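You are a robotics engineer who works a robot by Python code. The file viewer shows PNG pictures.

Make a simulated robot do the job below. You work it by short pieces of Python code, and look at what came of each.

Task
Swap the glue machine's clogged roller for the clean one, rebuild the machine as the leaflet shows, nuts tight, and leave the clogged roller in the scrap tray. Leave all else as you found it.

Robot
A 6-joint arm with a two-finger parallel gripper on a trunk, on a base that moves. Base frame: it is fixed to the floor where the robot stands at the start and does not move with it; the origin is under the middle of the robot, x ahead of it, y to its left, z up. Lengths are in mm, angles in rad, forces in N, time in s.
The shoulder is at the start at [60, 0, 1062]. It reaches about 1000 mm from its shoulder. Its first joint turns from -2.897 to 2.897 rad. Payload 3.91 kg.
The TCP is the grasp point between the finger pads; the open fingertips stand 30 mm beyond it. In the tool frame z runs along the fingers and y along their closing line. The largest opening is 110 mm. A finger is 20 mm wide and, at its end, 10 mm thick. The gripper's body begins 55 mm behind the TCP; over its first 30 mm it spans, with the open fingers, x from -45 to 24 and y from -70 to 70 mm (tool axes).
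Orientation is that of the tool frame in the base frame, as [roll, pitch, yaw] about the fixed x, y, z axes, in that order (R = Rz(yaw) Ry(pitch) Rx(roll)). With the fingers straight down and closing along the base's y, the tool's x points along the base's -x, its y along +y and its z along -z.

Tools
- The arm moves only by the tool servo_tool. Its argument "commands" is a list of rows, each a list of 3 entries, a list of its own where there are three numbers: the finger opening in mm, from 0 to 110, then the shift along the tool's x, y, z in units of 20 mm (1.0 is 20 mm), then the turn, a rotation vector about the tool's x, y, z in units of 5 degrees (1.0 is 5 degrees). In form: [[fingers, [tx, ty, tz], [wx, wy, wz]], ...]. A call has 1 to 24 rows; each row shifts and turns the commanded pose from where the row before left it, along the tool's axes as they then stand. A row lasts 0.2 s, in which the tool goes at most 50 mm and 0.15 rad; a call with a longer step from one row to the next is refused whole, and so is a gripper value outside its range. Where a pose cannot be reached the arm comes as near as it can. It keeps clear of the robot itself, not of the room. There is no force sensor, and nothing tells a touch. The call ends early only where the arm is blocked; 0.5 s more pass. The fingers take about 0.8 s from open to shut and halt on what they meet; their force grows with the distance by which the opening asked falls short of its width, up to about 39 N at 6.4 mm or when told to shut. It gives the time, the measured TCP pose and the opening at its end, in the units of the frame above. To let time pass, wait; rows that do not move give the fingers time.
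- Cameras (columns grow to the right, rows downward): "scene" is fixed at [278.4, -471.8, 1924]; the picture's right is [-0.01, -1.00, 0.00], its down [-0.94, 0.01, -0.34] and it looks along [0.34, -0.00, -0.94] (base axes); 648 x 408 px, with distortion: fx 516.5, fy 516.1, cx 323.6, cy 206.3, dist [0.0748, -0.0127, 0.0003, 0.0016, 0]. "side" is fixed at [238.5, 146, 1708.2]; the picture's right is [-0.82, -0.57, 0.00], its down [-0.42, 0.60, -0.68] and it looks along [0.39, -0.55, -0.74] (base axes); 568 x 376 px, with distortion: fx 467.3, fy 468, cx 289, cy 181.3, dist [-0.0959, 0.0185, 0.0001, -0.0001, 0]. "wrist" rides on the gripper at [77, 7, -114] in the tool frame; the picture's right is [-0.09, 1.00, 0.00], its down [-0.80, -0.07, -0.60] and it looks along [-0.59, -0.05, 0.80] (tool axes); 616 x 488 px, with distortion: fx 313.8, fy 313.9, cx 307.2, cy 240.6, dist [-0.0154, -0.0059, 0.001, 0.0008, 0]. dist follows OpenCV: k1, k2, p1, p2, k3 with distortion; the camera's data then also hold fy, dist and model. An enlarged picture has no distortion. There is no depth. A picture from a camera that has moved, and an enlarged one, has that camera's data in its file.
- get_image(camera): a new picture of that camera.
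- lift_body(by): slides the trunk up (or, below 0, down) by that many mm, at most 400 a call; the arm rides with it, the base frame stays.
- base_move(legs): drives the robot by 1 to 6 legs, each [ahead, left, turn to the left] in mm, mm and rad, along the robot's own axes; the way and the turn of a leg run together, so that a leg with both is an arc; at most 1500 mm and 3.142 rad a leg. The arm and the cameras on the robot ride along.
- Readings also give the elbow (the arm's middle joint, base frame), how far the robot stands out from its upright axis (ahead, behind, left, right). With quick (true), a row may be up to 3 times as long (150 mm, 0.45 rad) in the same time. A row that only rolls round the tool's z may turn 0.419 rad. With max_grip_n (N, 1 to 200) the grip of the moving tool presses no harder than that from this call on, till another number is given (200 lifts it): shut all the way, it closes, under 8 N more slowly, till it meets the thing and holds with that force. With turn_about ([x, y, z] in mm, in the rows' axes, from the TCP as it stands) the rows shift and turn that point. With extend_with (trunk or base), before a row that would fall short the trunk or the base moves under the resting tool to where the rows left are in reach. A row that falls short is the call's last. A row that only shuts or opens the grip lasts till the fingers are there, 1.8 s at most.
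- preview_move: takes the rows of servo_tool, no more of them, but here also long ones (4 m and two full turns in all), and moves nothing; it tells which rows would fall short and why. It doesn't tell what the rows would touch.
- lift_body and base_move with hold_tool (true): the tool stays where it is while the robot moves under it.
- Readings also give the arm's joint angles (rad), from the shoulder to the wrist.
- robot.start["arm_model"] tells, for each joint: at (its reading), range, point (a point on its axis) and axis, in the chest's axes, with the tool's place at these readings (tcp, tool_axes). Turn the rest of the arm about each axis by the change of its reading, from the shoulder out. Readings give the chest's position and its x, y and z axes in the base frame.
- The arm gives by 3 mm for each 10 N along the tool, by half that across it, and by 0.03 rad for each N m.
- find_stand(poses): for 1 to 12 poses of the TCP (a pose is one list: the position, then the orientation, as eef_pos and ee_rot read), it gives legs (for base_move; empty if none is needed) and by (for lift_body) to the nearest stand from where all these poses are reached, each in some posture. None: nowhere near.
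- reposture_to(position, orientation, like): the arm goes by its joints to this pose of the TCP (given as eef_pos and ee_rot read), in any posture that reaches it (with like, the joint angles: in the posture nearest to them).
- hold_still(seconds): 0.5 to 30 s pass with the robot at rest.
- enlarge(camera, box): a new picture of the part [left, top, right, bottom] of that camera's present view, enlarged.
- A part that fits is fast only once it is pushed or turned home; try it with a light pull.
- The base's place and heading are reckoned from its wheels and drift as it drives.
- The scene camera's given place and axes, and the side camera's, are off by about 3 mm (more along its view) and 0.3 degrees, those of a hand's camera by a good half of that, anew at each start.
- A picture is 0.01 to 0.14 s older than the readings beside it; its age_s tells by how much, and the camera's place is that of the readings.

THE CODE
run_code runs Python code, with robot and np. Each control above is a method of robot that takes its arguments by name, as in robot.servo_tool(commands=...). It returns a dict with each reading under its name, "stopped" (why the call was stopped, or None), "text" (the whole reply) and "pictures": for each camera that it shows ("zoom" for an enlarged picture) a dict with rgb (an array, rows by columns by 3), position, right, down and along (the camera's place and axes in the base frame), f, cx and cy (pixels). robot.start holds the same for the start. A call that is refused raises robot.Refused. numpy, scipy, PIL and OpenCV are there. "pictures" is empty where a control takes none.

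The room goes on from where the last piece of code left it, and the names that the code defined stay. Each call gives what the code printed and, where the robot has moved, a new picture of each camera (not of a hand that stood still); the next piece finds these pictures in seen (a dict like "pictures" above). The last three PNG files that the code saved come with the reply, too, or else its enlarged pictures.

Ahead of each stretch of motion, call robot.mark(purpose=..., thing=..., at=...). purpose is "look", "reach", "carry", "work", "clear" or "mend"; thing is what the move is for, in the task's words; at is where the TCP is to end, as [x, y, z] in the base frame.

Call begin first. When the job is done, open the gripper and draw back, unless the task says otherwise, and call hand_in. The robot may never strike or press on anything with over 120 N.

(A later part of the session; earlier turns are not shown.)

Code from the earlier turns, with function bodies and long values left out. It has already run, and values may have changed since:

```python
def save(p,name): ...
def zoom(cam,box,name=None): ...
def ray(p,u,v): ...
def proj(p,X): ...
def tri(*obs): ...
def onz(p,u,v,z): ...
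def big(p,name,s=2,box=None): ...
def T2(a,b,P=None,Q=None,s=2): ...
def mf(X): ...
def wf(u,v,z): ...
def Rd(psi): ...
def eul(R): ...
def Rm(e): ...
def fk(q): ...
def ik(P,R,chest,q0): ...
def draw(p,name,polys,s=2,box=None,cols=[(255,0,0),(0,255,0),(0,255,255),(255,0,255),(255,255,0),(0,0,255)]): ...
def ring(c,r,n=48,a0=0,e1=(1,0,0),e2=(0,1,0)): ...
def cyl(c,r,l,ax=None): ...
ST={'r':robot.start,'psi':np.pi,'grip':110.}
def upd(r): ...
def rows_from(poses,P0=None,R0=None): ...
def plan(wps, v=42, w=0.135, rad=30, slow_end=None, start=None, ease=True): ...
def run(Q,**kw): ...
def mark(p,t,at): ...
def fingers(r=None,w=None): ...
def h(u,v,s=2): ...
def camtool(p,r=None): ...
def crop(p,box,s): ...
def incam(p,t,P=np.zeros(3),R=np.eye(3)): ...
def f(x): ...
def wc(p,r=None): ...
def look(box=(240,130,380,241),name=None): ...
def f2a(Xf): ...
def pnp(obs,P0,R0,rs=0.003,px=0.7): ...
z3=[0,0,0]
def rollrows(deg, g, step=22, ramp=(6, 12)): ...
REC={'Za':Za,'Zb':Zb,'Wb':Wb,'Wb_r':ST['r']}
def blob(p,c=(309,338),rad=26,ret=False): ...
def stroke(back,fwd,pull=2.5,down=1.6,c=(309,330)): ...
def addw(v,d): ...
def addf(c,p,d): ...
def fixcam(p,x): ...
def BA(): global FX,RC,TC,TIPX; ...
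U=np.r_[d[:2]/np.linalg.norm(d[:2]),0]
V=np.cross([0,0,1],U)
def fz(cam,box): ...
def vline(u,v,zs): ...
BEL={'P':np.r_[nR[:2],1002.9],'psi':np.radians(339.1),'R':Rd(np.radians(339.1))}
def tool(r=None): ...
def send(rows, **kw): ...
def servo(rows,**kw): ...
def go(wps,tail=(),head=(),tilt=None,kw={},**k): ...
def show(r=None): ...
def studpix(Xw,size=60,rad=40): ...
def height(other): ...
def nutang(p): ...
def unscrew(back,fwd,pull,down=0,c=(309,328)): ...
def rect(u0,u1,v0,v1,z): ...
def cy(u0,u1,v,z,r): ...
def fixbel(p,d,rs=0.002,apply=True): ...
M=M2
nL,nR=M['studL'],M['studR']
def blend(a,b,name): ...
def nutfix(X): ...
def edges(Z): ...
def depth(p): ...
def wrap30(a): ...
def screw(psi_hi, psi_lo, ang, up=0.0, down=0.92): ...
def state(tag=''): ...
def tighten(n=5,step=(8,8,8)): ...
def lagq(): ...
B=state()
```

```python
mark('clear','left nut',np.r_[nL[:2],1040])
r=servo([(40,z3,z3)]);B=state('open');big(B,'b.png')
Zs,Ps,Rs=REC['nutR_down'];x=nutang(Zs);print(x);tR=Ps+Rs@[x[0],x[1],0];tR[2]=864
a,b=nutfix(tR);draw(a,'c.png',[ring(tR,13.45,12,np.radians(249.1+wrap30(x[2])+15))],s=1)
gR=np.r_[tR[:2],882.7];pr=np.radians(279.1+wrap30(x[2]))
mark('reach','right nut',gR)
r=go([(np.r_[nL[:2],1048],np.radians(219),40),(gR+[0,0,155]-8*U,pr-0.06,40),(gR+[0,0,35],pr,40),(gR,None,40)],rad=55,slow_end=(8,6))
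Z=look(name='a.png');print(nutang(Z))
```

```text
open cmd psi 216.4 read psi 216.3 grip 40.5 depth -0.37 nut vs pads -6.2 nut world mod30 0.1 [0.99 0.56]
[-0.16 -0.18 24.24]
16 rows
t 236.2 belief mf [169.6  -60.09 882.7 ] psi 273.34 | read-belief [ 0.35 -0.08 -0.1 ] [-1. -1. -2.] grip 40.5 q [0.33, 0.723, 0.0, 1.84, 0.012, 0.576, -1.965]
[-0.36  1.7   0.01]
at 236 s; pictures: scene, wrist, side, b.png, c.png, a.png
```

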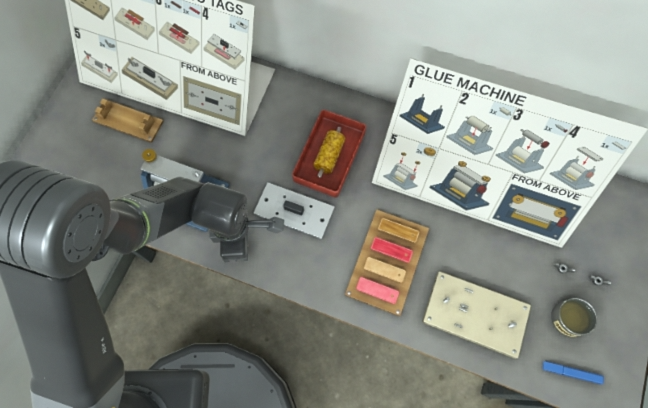

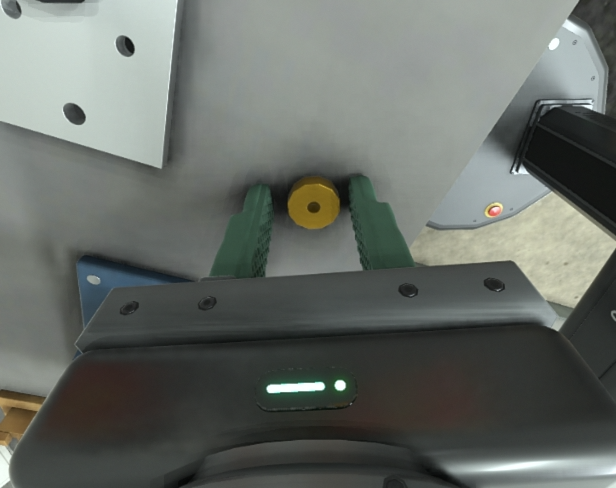

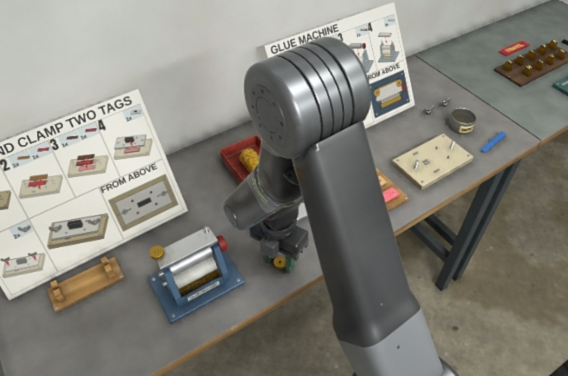

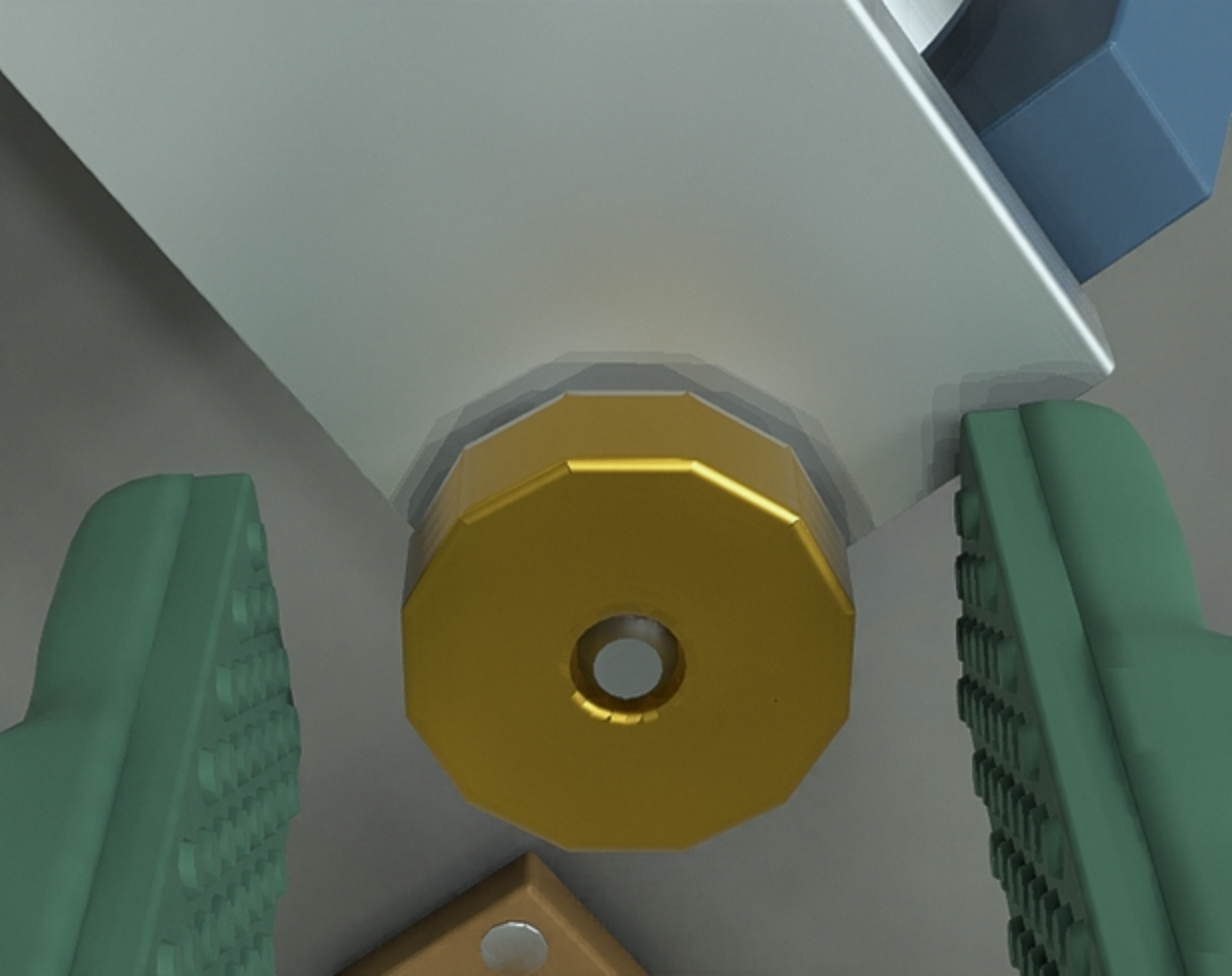

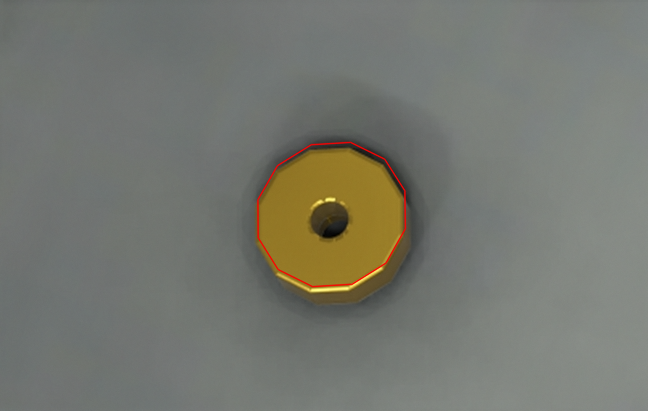

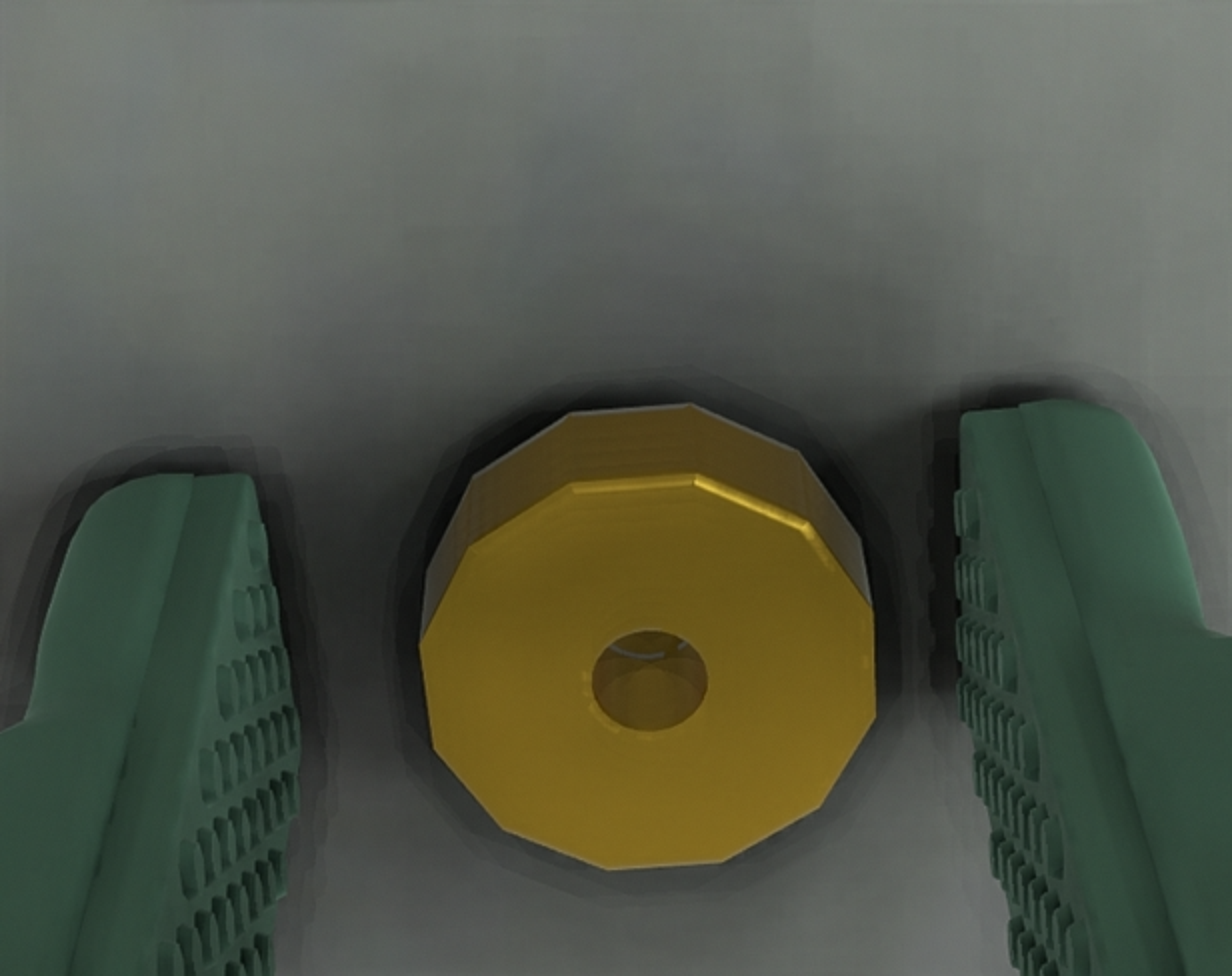

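```python
BEL['P']=BEL['P']+[1.1,0.1,0]
r=servo([(33,[-0.4,1.7,0],z3),(0,z3,z3)]);show()
Z=look();print(nutang(Z))
mark('carry','right nut',np.r_[nR[:2],1001])
r=go([(BEL['P']+[0,0,35],BEL['psi']+0.02,0),(BEL['P']+[0,0,158]-6*U+4*V,np.radians(308),0),(np.r_[nR[:2],1046],np.radians(337),0),(np.r_[nR[:2],1018],np.radians(339.1),0)],rad=55,slow_end=(5,7))
Z=look(name='c.png');print(nutang(Z))
Ra=look((60,40,420,325));draw(Ra,'a.png',[[M[k]] for k in ('studL','rivBL','rivBR')]+[ring(np.r_[nR[:2],965],3)])
Zq=look((280,140,340,187));draw(Zq,'b.png',[ring(np.r_[nR[:2],965],3)])
```

```text
t 237.0 belief mf [169.45 -60.82 882.7 ] psi 273.34 | read-belief [-1.03 -1.18 -0.8 ] [-1.  2. -2.] grip 26.1 q [0.33, 0.721, 0.0, 1.845, 0.01, 0.572, -1.963]
[-0.27 -0.   -0.33]
13 rows
t 240.0 belief mf [  51.94   22.12 1018.  ] psi 339.10 | read-belief [-0.85  0.1   0.2 ] [-0. -2.  2.] grip 26.1 q [0.099, 0.588, 0.0, 1.501, 0.005, 1.045, -2.88]
[-0.23  0.03 -0.17]
at 240 s; pictures: scene, wrist, side, c.png, a.png, b.png
```

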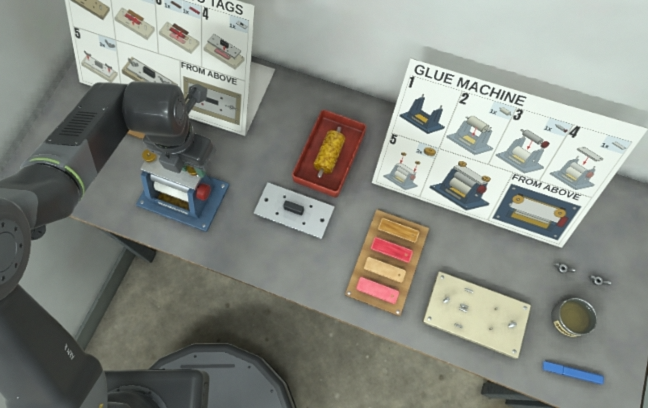

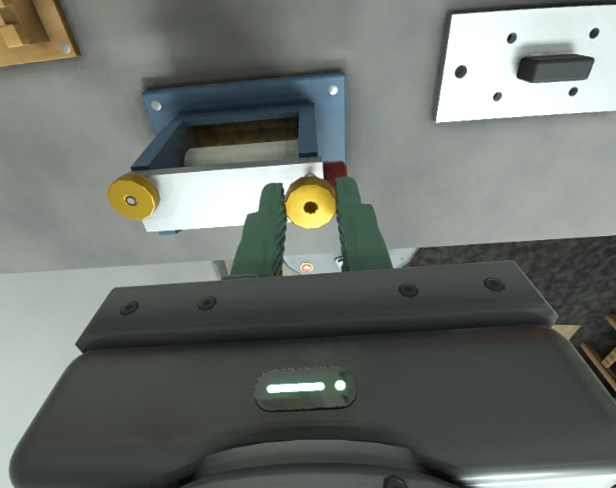

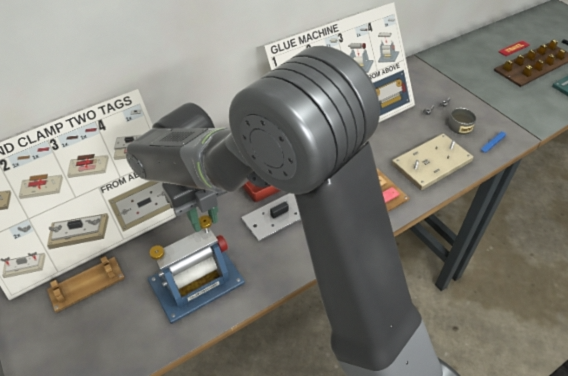

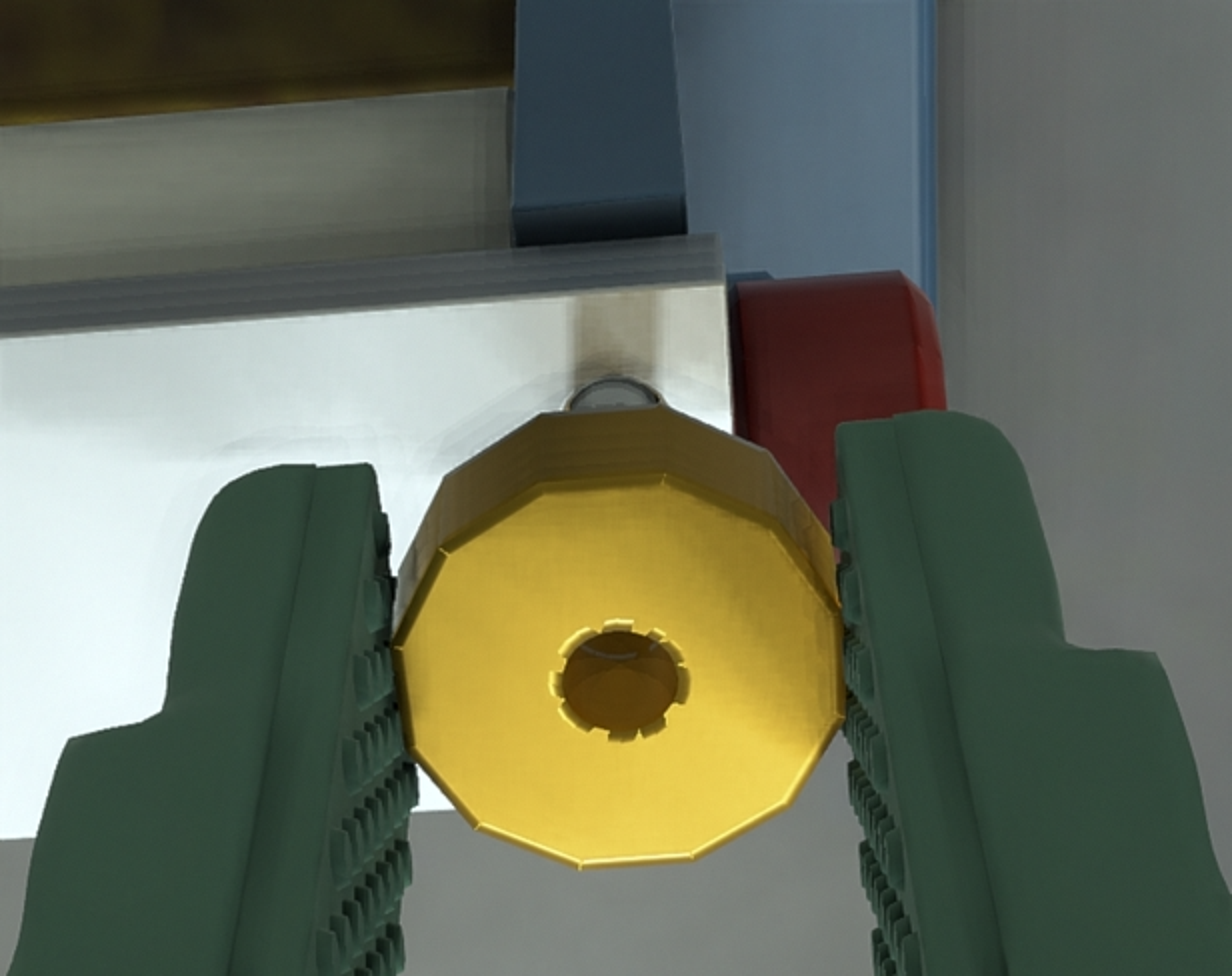

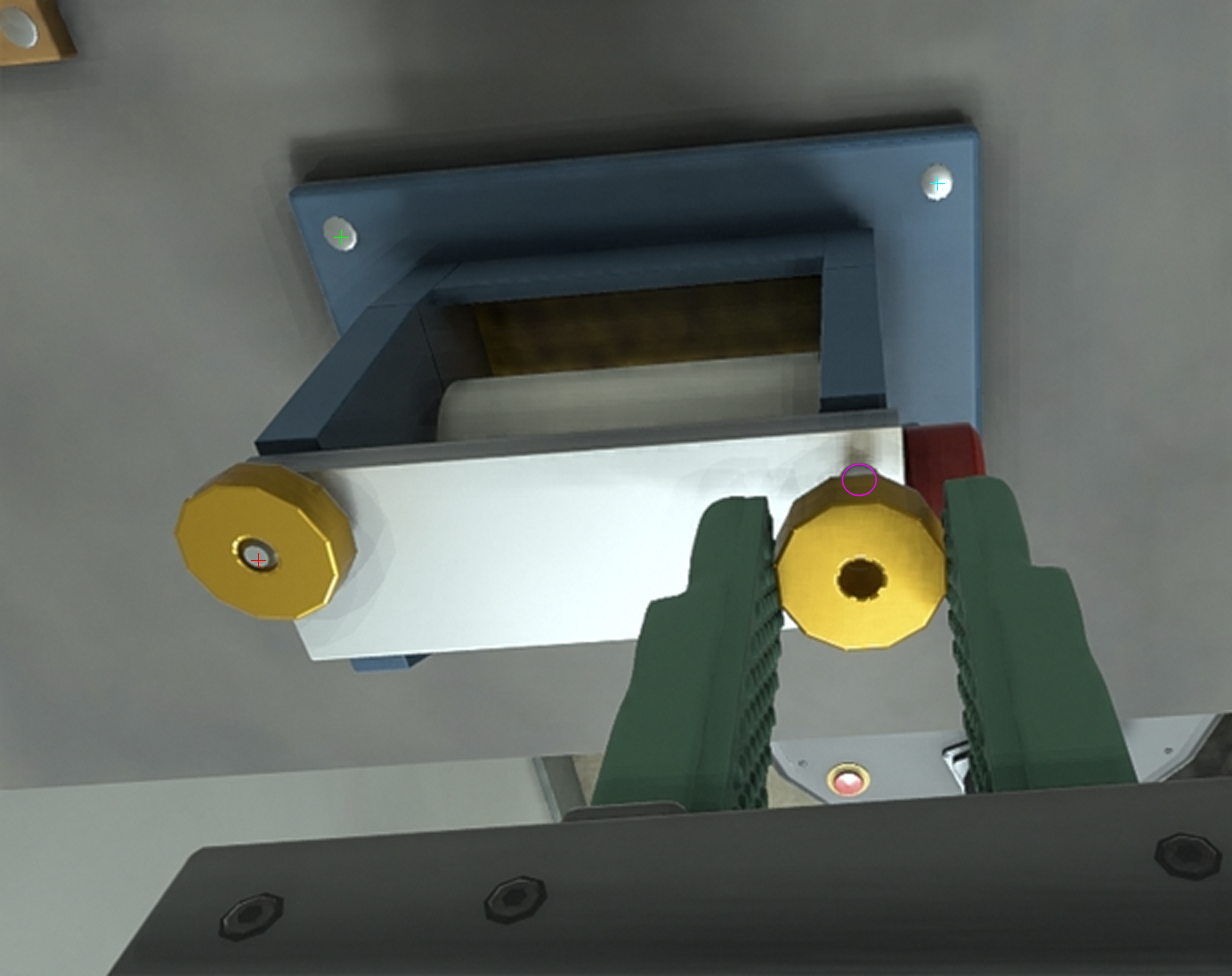

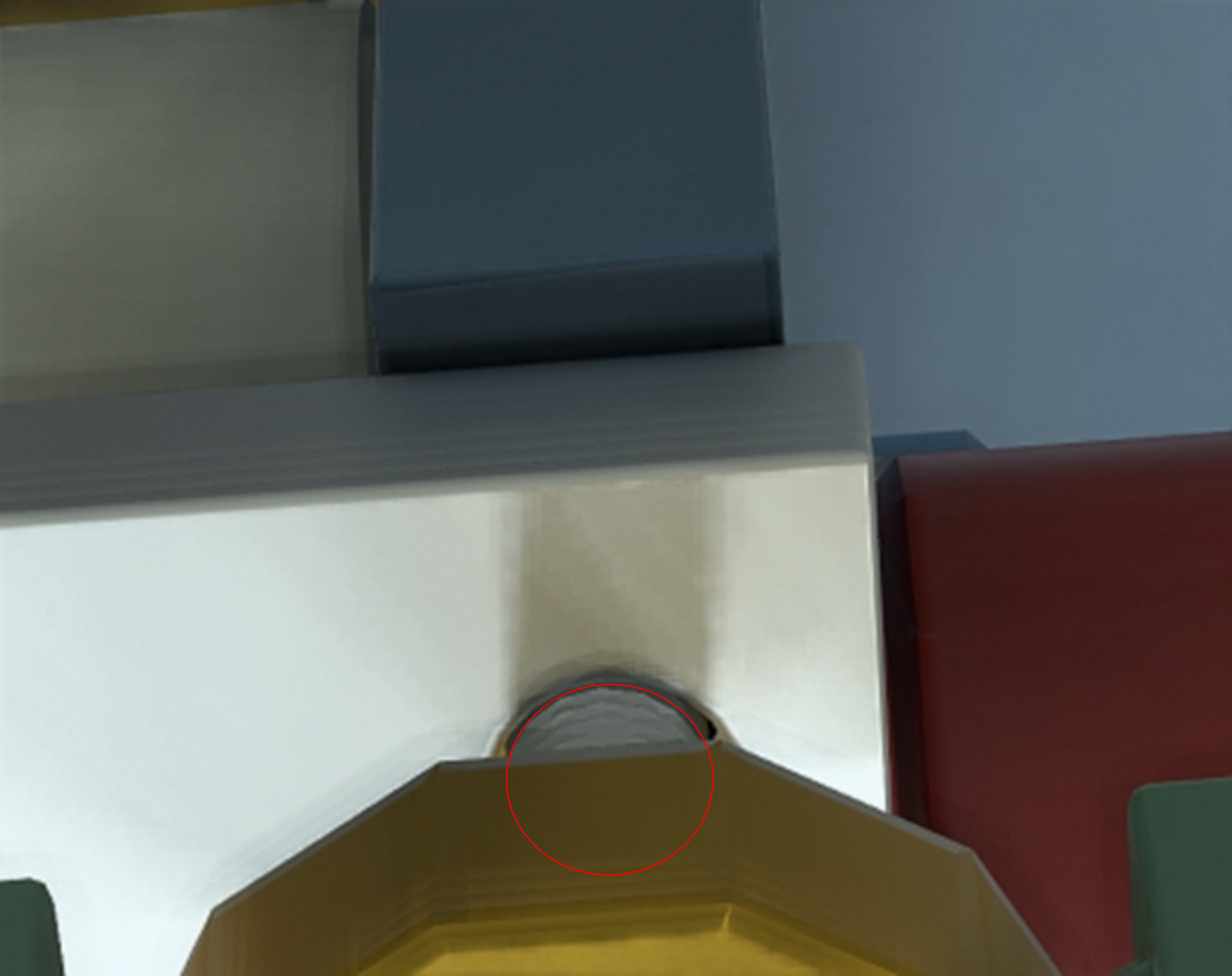

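```python
BEL['P']=BEL['P']-0.35*BEL['R'][:,0]
tp=np.r_[nR[:2],0]+0.1*BEL['R'][:,0]
r=go([(tp+[0,0,1013.5],None,0),(tp+[0,0,1000.0],None,0)],v=4,rad=1)
A=state('on stud');big(A,'a.png')
d0=depth(A)[0]
if 3.3<d0<4.6:
    mark('work','right nut',np.r_[nR[:2],997])
    r=servo([(0,[0,0,0.9],[0,0,7])]+rollrows(-(339.1-6-7),0,step=23,ramp=(14,)));show();B=state();big(B,'b.png')
```

```text
5 rows
t 241.4 belief mf [  51.94   22.22 1000.  ] psi 339.10 | read-belief [-0.84 -1.06  2.7 ] [-1.  1.  3.] grip 26.1 q [0.099, 0.614, 0.0, 1.515, 0.005, 1.005, -2.878]
on stud cmd psi 339.1 read psi 339.3 grip 26.1 depth 4.18 nut vs pads -0.3 nut world mod30 8.9 [-0.13  0.06]
t 245.0 belief mf [ 51.94  22.22 999.1 ] psi 6.00 | read-belief [-0.84 -0.76  0.8 ] [ 2.  0. -3.] grip 26.1 q [0.101, 0.618, 0.0, 1.513, 0.007, 1.005, 2.937]
 cmd psi 6.0 read psi 5.8 grip 26.1 depth 3.20 nut vs pads -0.0 nut world mod30 5.8 [-0.12  0.04]
at 245 s; pictures: scene, wrist, side, a.png, b.png
```

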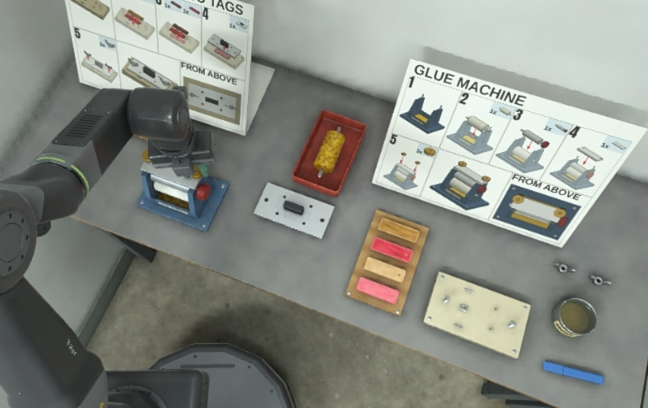

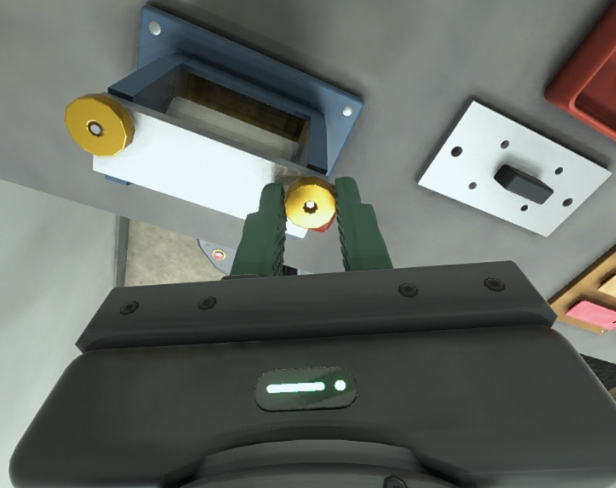

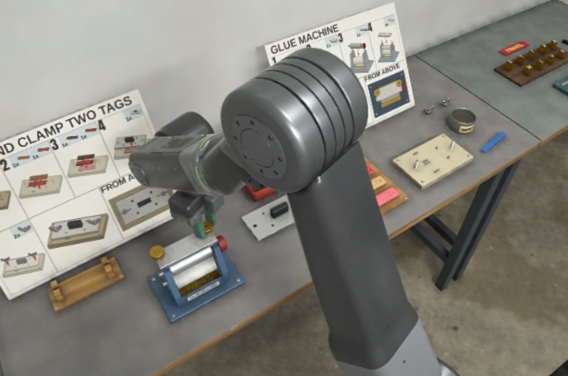

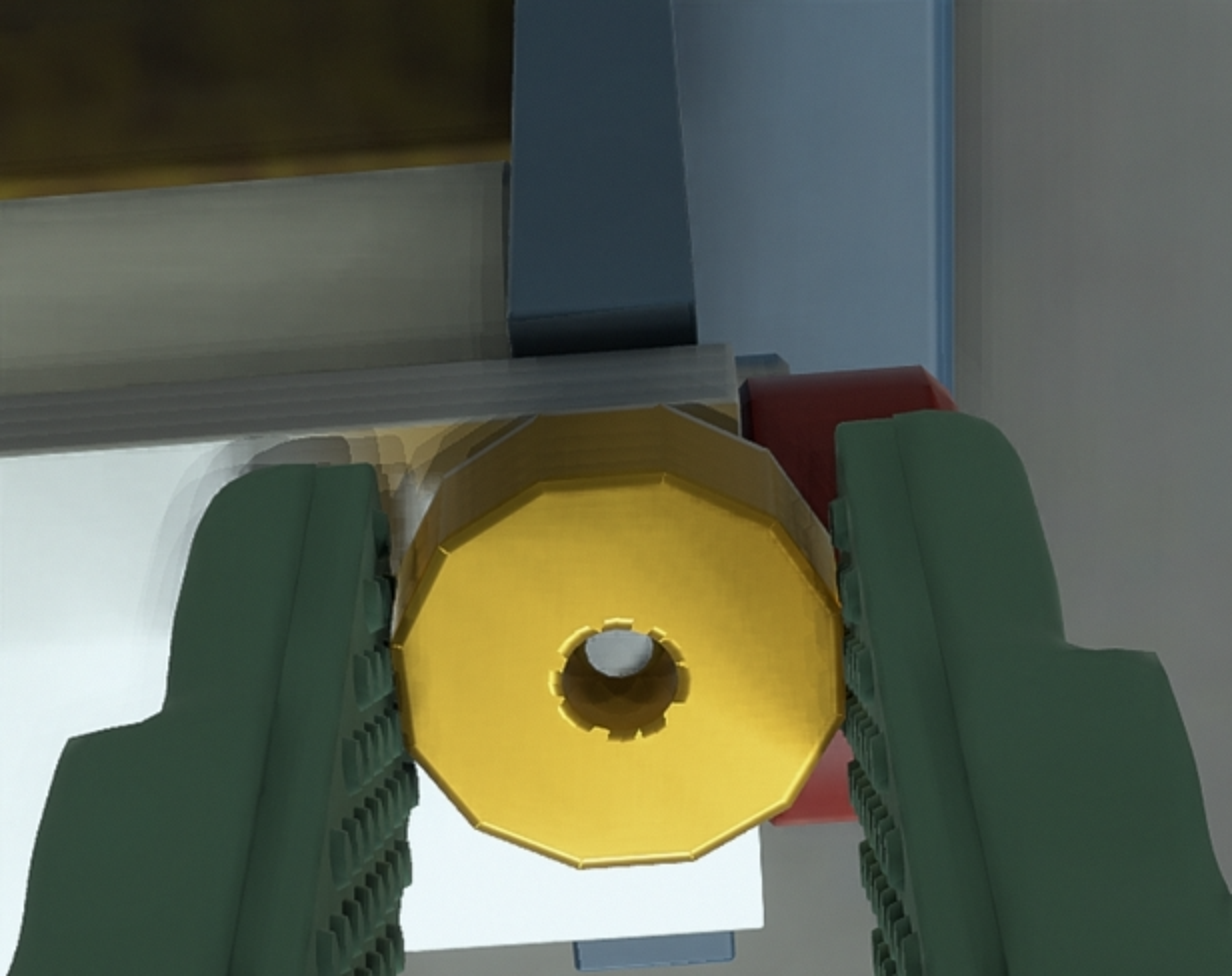

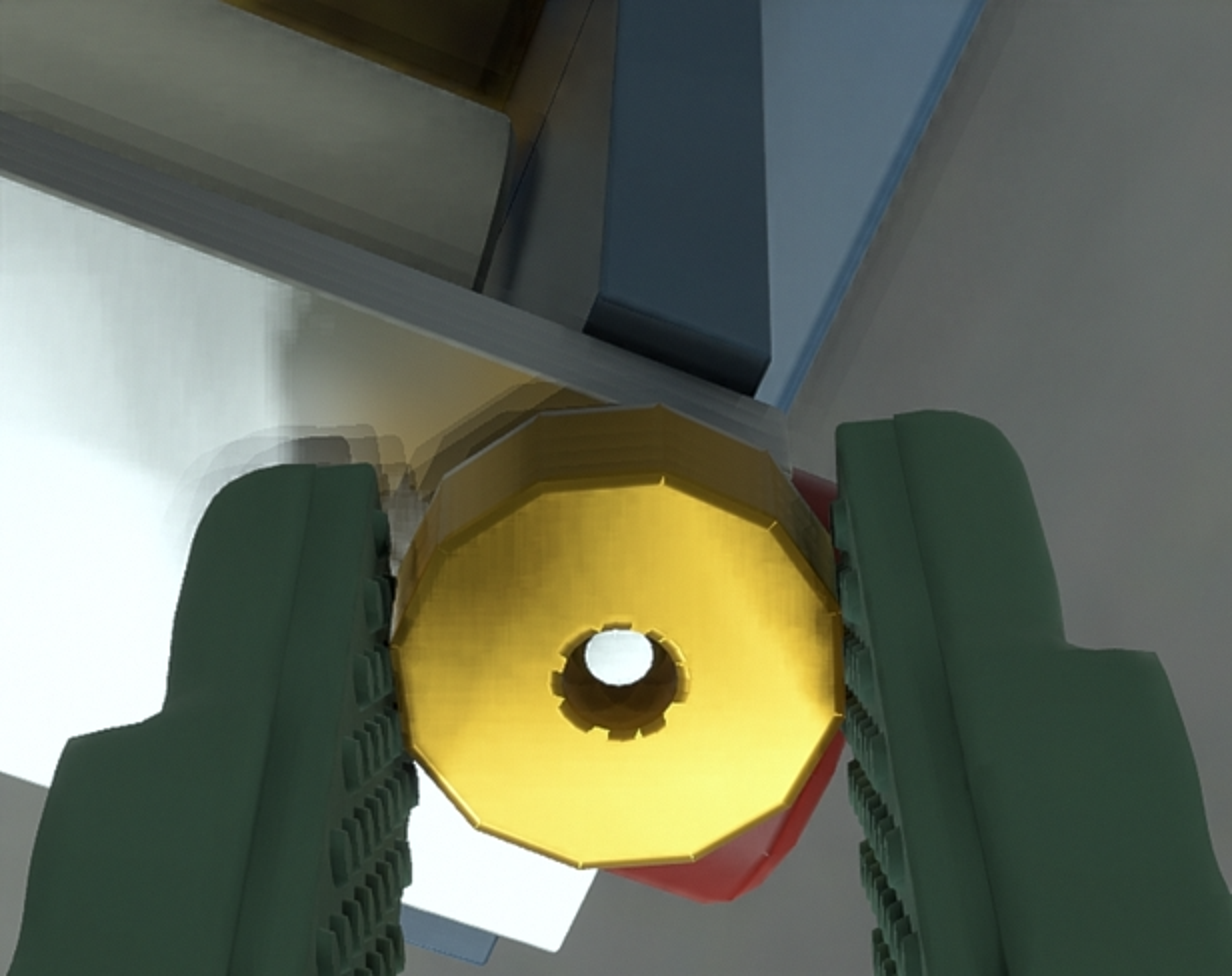

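```python
b=depth(B)
for i in range(3):
    B,b=screw(343,6,b[1][2],up=1.0 if i==0 else 0)
    if b[0]<0.9: break
big(B,'a.png')
```

```text
t 254.0 belief mf [ 51.94  22.22 999.18] psi 6.00 | read-belief [-1.04 -1.26  0.82] [-2. -1. -2.] grip 24.2 q [0.099, 0.616, 0.0, 1.518, 0.005, 0.998, 2.939]
from 336.0 to 6 grip 24.7 (np.float64(3.16), array([ 0.14,  0.04, -0.73])) -> (np.float64(2.21), array([ 0.6 ,  0.03, -5.38]))
t 262.3 belief mf [ 51.94  22.22 998.28] psi 6.00 | read-belief [-0.94 -0.96  0.02] [-1.  1. -4.] grip 24.0 q [0.101, 0.62, 0.0, 1.515, 0.007, 1.002, 2.941]
from 330.6 to 6 grip 24.9 (np.float64(2.27), array([-0.72,  0.04,  0.51])) -> (np.float64(1.24), array([ 0.05, -0.03,  5.2 ]))
t 271.3 belief mf [ 51.94  22.22 997.34] psi 6.00 | read-belief [-1.44 -0.26  0.06] [-1. -0. -3.] grip 25.8 q [0.101, 0.62, 0.0, 1.517, 0.007, 0.998, 2.939]
from 341.2 to 6 grip 25.8 (np.float64(1.3), array([ 0.01,  0.06, -0.24])) -> (np.float64(0.34), array([0.04, 0.03, 0.24]))
at 271 s; pictures: scene, wrist, side, a.png
```

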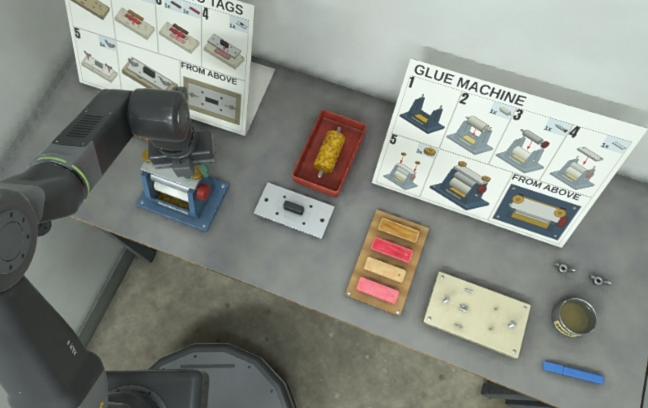

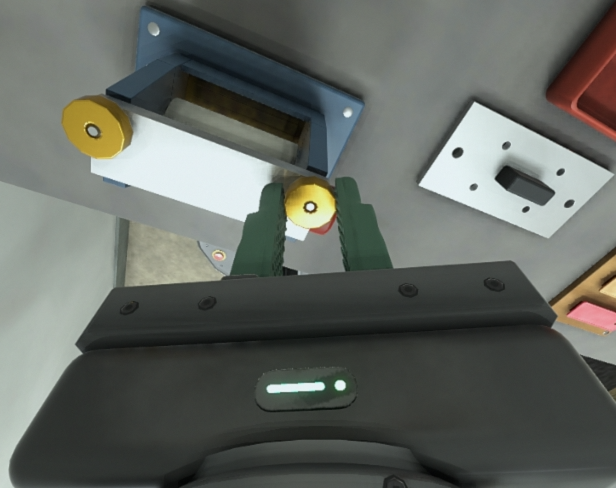

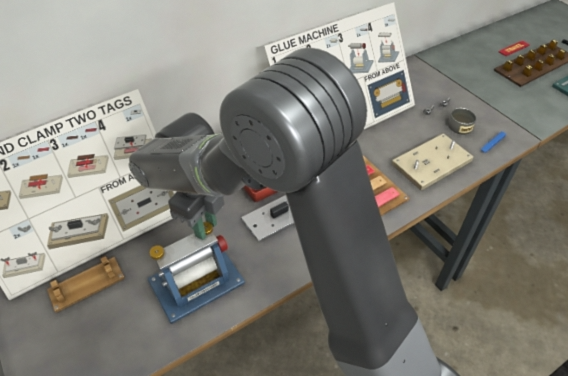

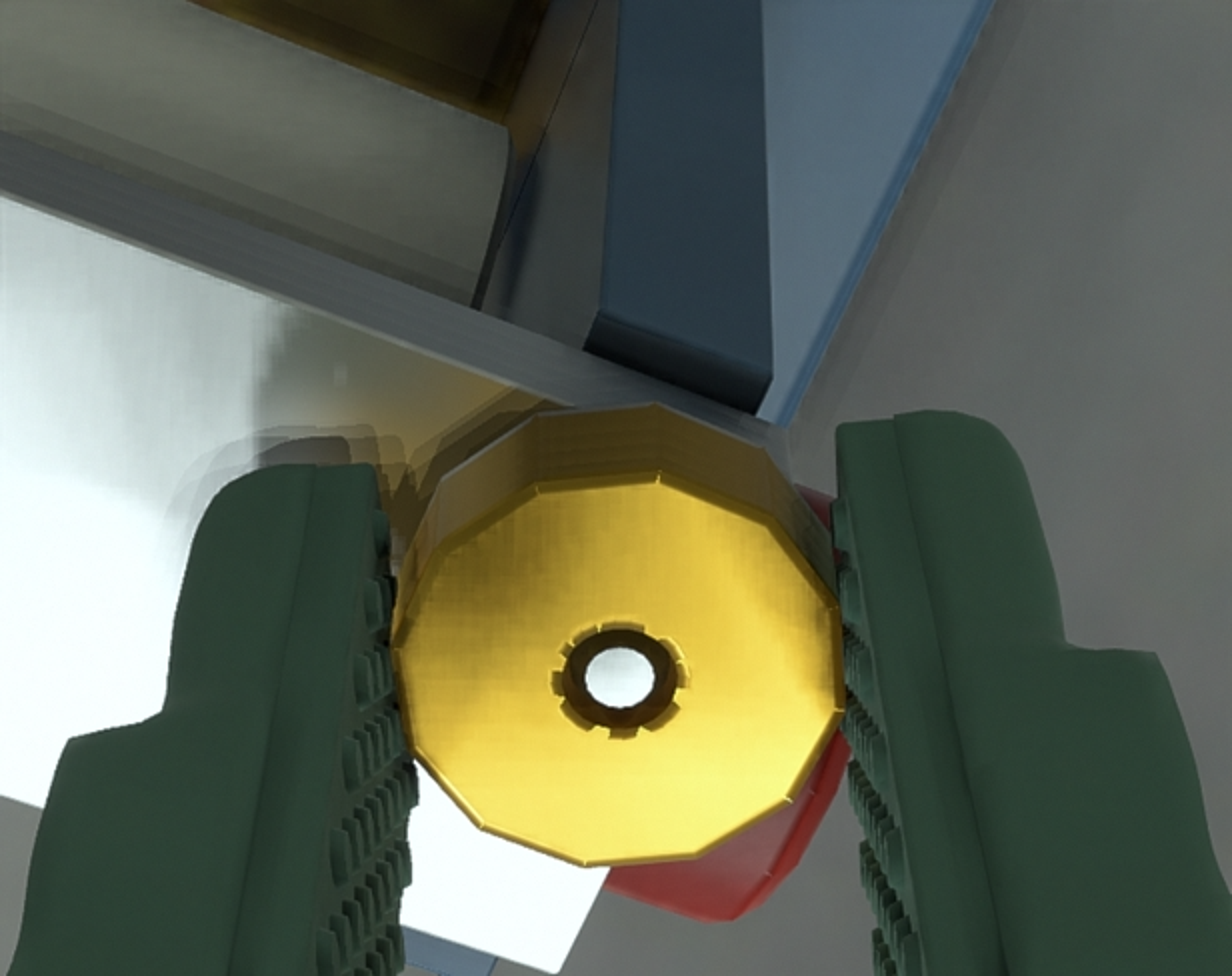

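```python
def lagq(): return (2.940-np.radians(np.degrees(BEL['psi'])-6))-ST['r']['joint angles'][6]
now=np.degrees(BEL['psi']);hi=now+330.2
r=servo([(35,z3,z3),(35,z3,[0,0,-7])]+rollrows(hi-now-7,35,step=23.5,ramp=(14,))+[(0,z3,z3)])
A=state('gripped');print(lagq())
r=servo([(0,[0,0,0.6],[0,0,7])]+[(0,z3,[0,0,x]) for x in (14,22,22,22,22,22,22,22,20,18,16,14,12,10,9,8,8)]);B=state();print(lagq());big(B,'a.png')
```

```text
gripped cmd psi 336.2 read psi 336.3 grip 24.8 depth 0.48 nut vs pads 0.6 nut world mod30 6.9 [-0.13  0.03]
0.003922809914726155
 cmd psi 46.2 read psi 47.0 grip 25.0 depth -0.15 nut vs pads 0.8 nut world mod30 17.7 [ 0.18 -0.1 ]
0.020377640698280963
at 280 s; pictures: scene, wrist, side, a.png
```

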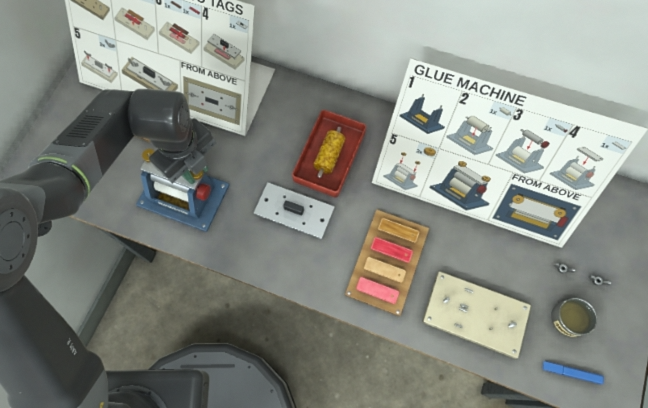

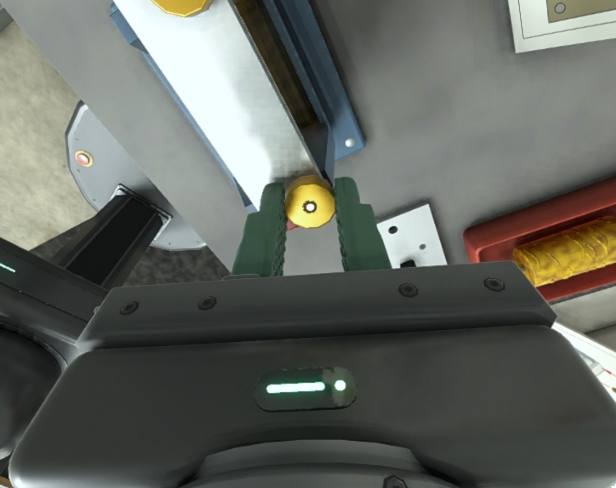

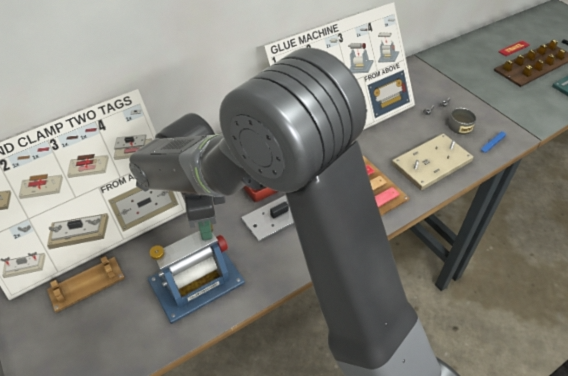

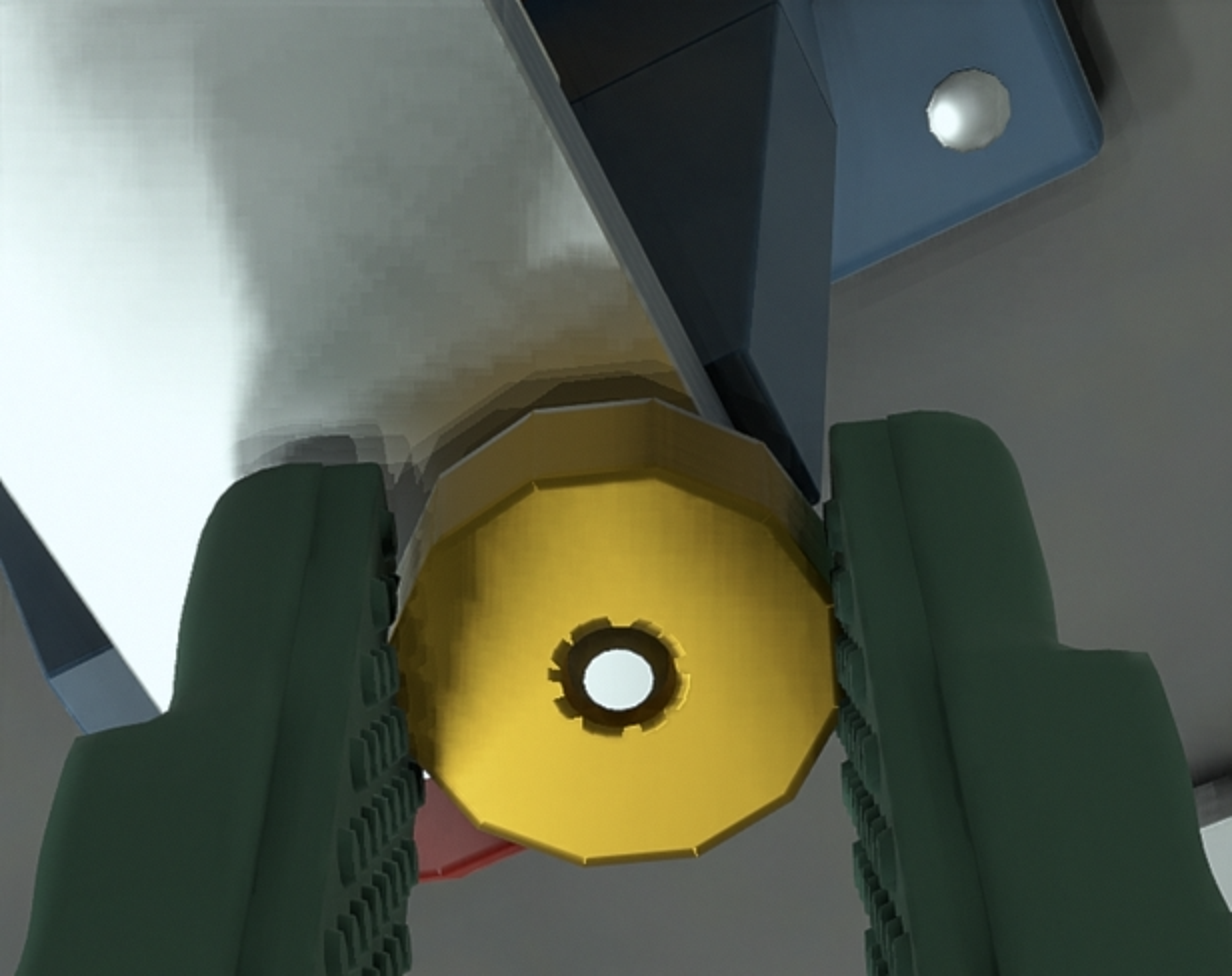

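```python
r=servo([(0,z3,[0,0,7]),(0,z3,[0,0,7]),(0,z3,[0,0,6])]);B=state();print(lagq());big(B,'a.png')
r=servo([(0,z3,[0,0,7]),(0,z3,[0,0,7]),(0,z3,[0,0,6])]);B=state();print(lagq());big(B,'b.png')
```

```text
cmd psi 26.2 read psi 26.2 grip 25.5 depth -0.09 nut vs pads -6.6 nut world mod30 19.6 [ 0.77 -0.02]
0.007443491097146371
 cmd psi 6.2 read psi 7.0 grip 23.9 depth -0.11 nut vs pads 7.4 nut world mod30 14.4 [ 0.28 -0.06]
0.023509341496012137
at 282 s; pictures: scene, wrist, side, a.png, b.png
```

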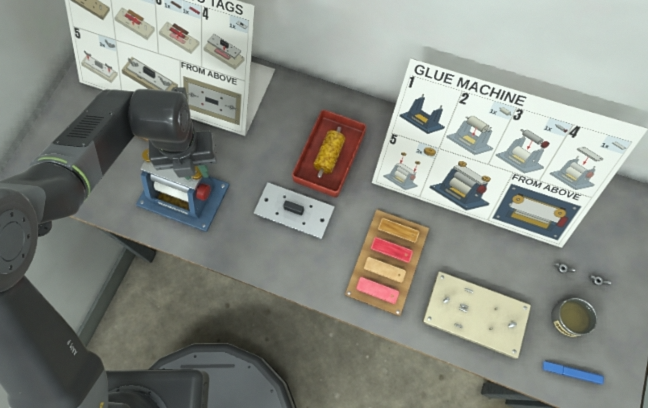

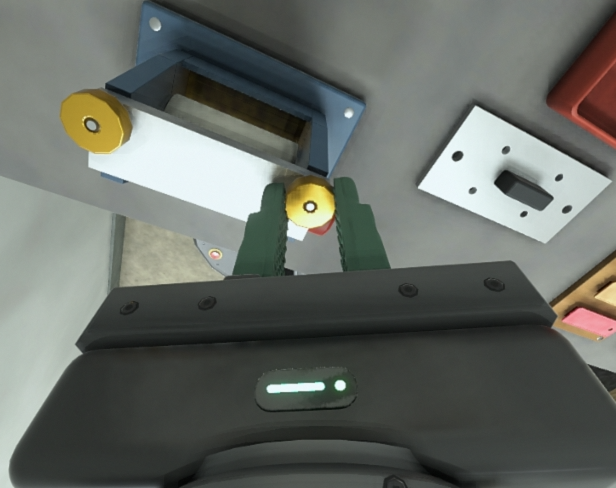

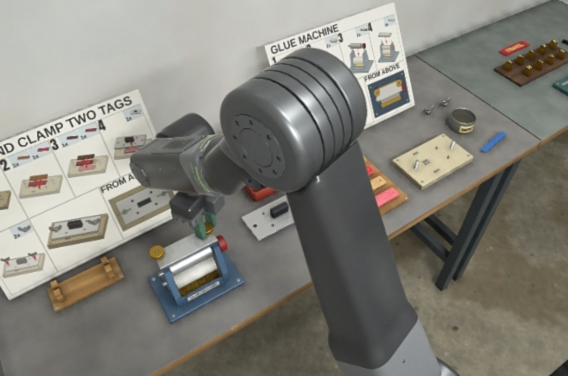

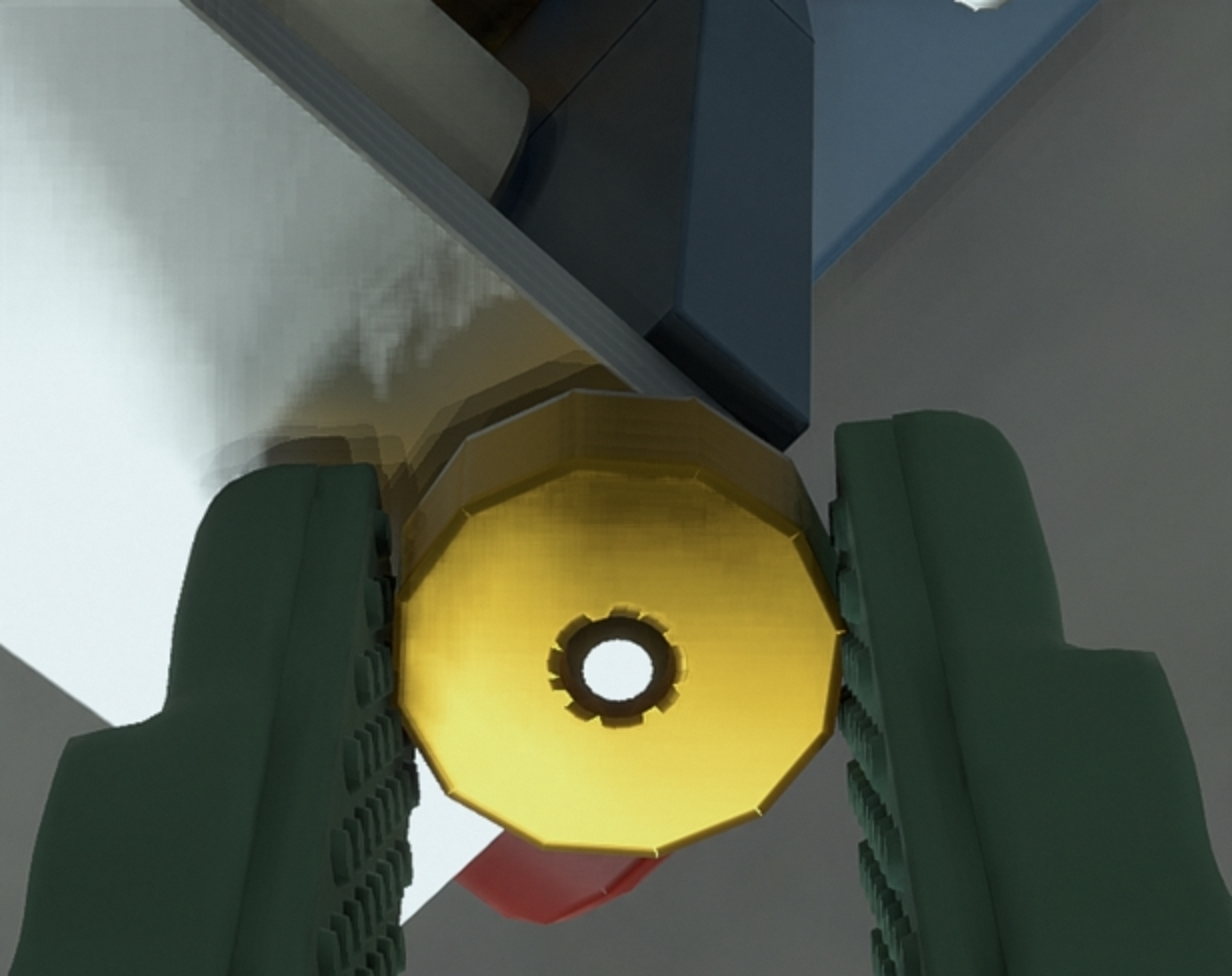

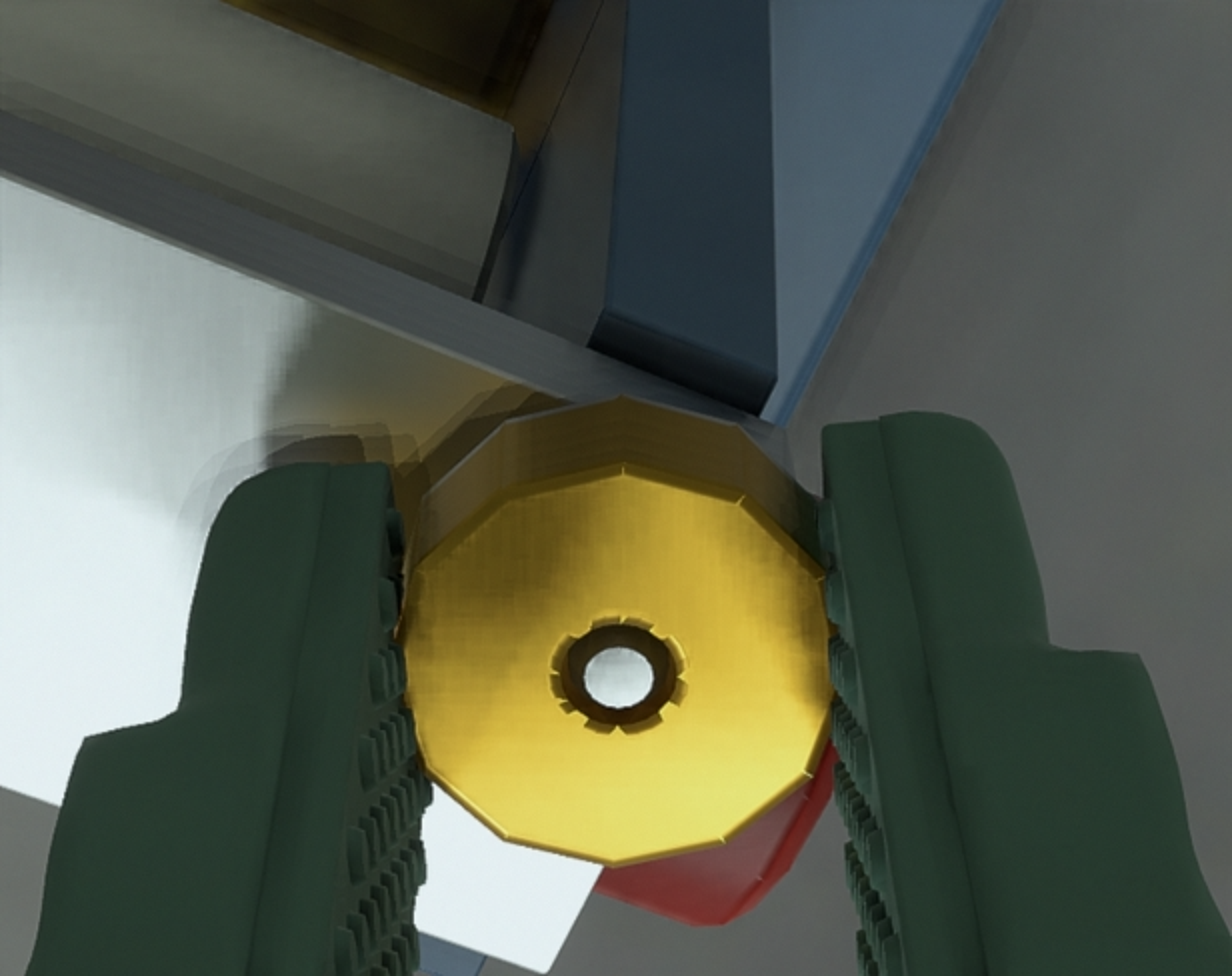

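```python
endp=np.array([560.,-150.,1130.])
mark('clear','right nut',endp)
r=servo([(45,z3,z3)]);B=state('open')
r=go([(np.r_[nR[:2],1075],np.radians(14),70),(endp,np.radians(50),100)],rad=50)
F1=fz('scene',[130,145,238,235]);F2=fz('side',[143,215,249,325]);big(F1,'a.png');big(F2,'b.png')
blend(seen['scene'] if False else robot.get_image(camera='scene')['pictures']['scene'],robot.start['pictures']['scene'],'c.png')
```

```text
open cmd psi 6.2 read psi 6.4 grip 44.9 depth 2.05 nut vs pads 7.4 nut world mod30 13.7 [-0.34  0.2 ]
9 rows
t 285.8 belief mf [  37.58 -117.4  1130.  ] psi 50.00 | read-belief [-2.  -1.1  1. ] [0. 0. 3.] grip 100.2 q [-0.042, 0.166, 0.0, 1.712, 0.005, 1.258, 2.309]
at 286 s; pictures: scene, wrist, side, a.png, b.png, c.png
```

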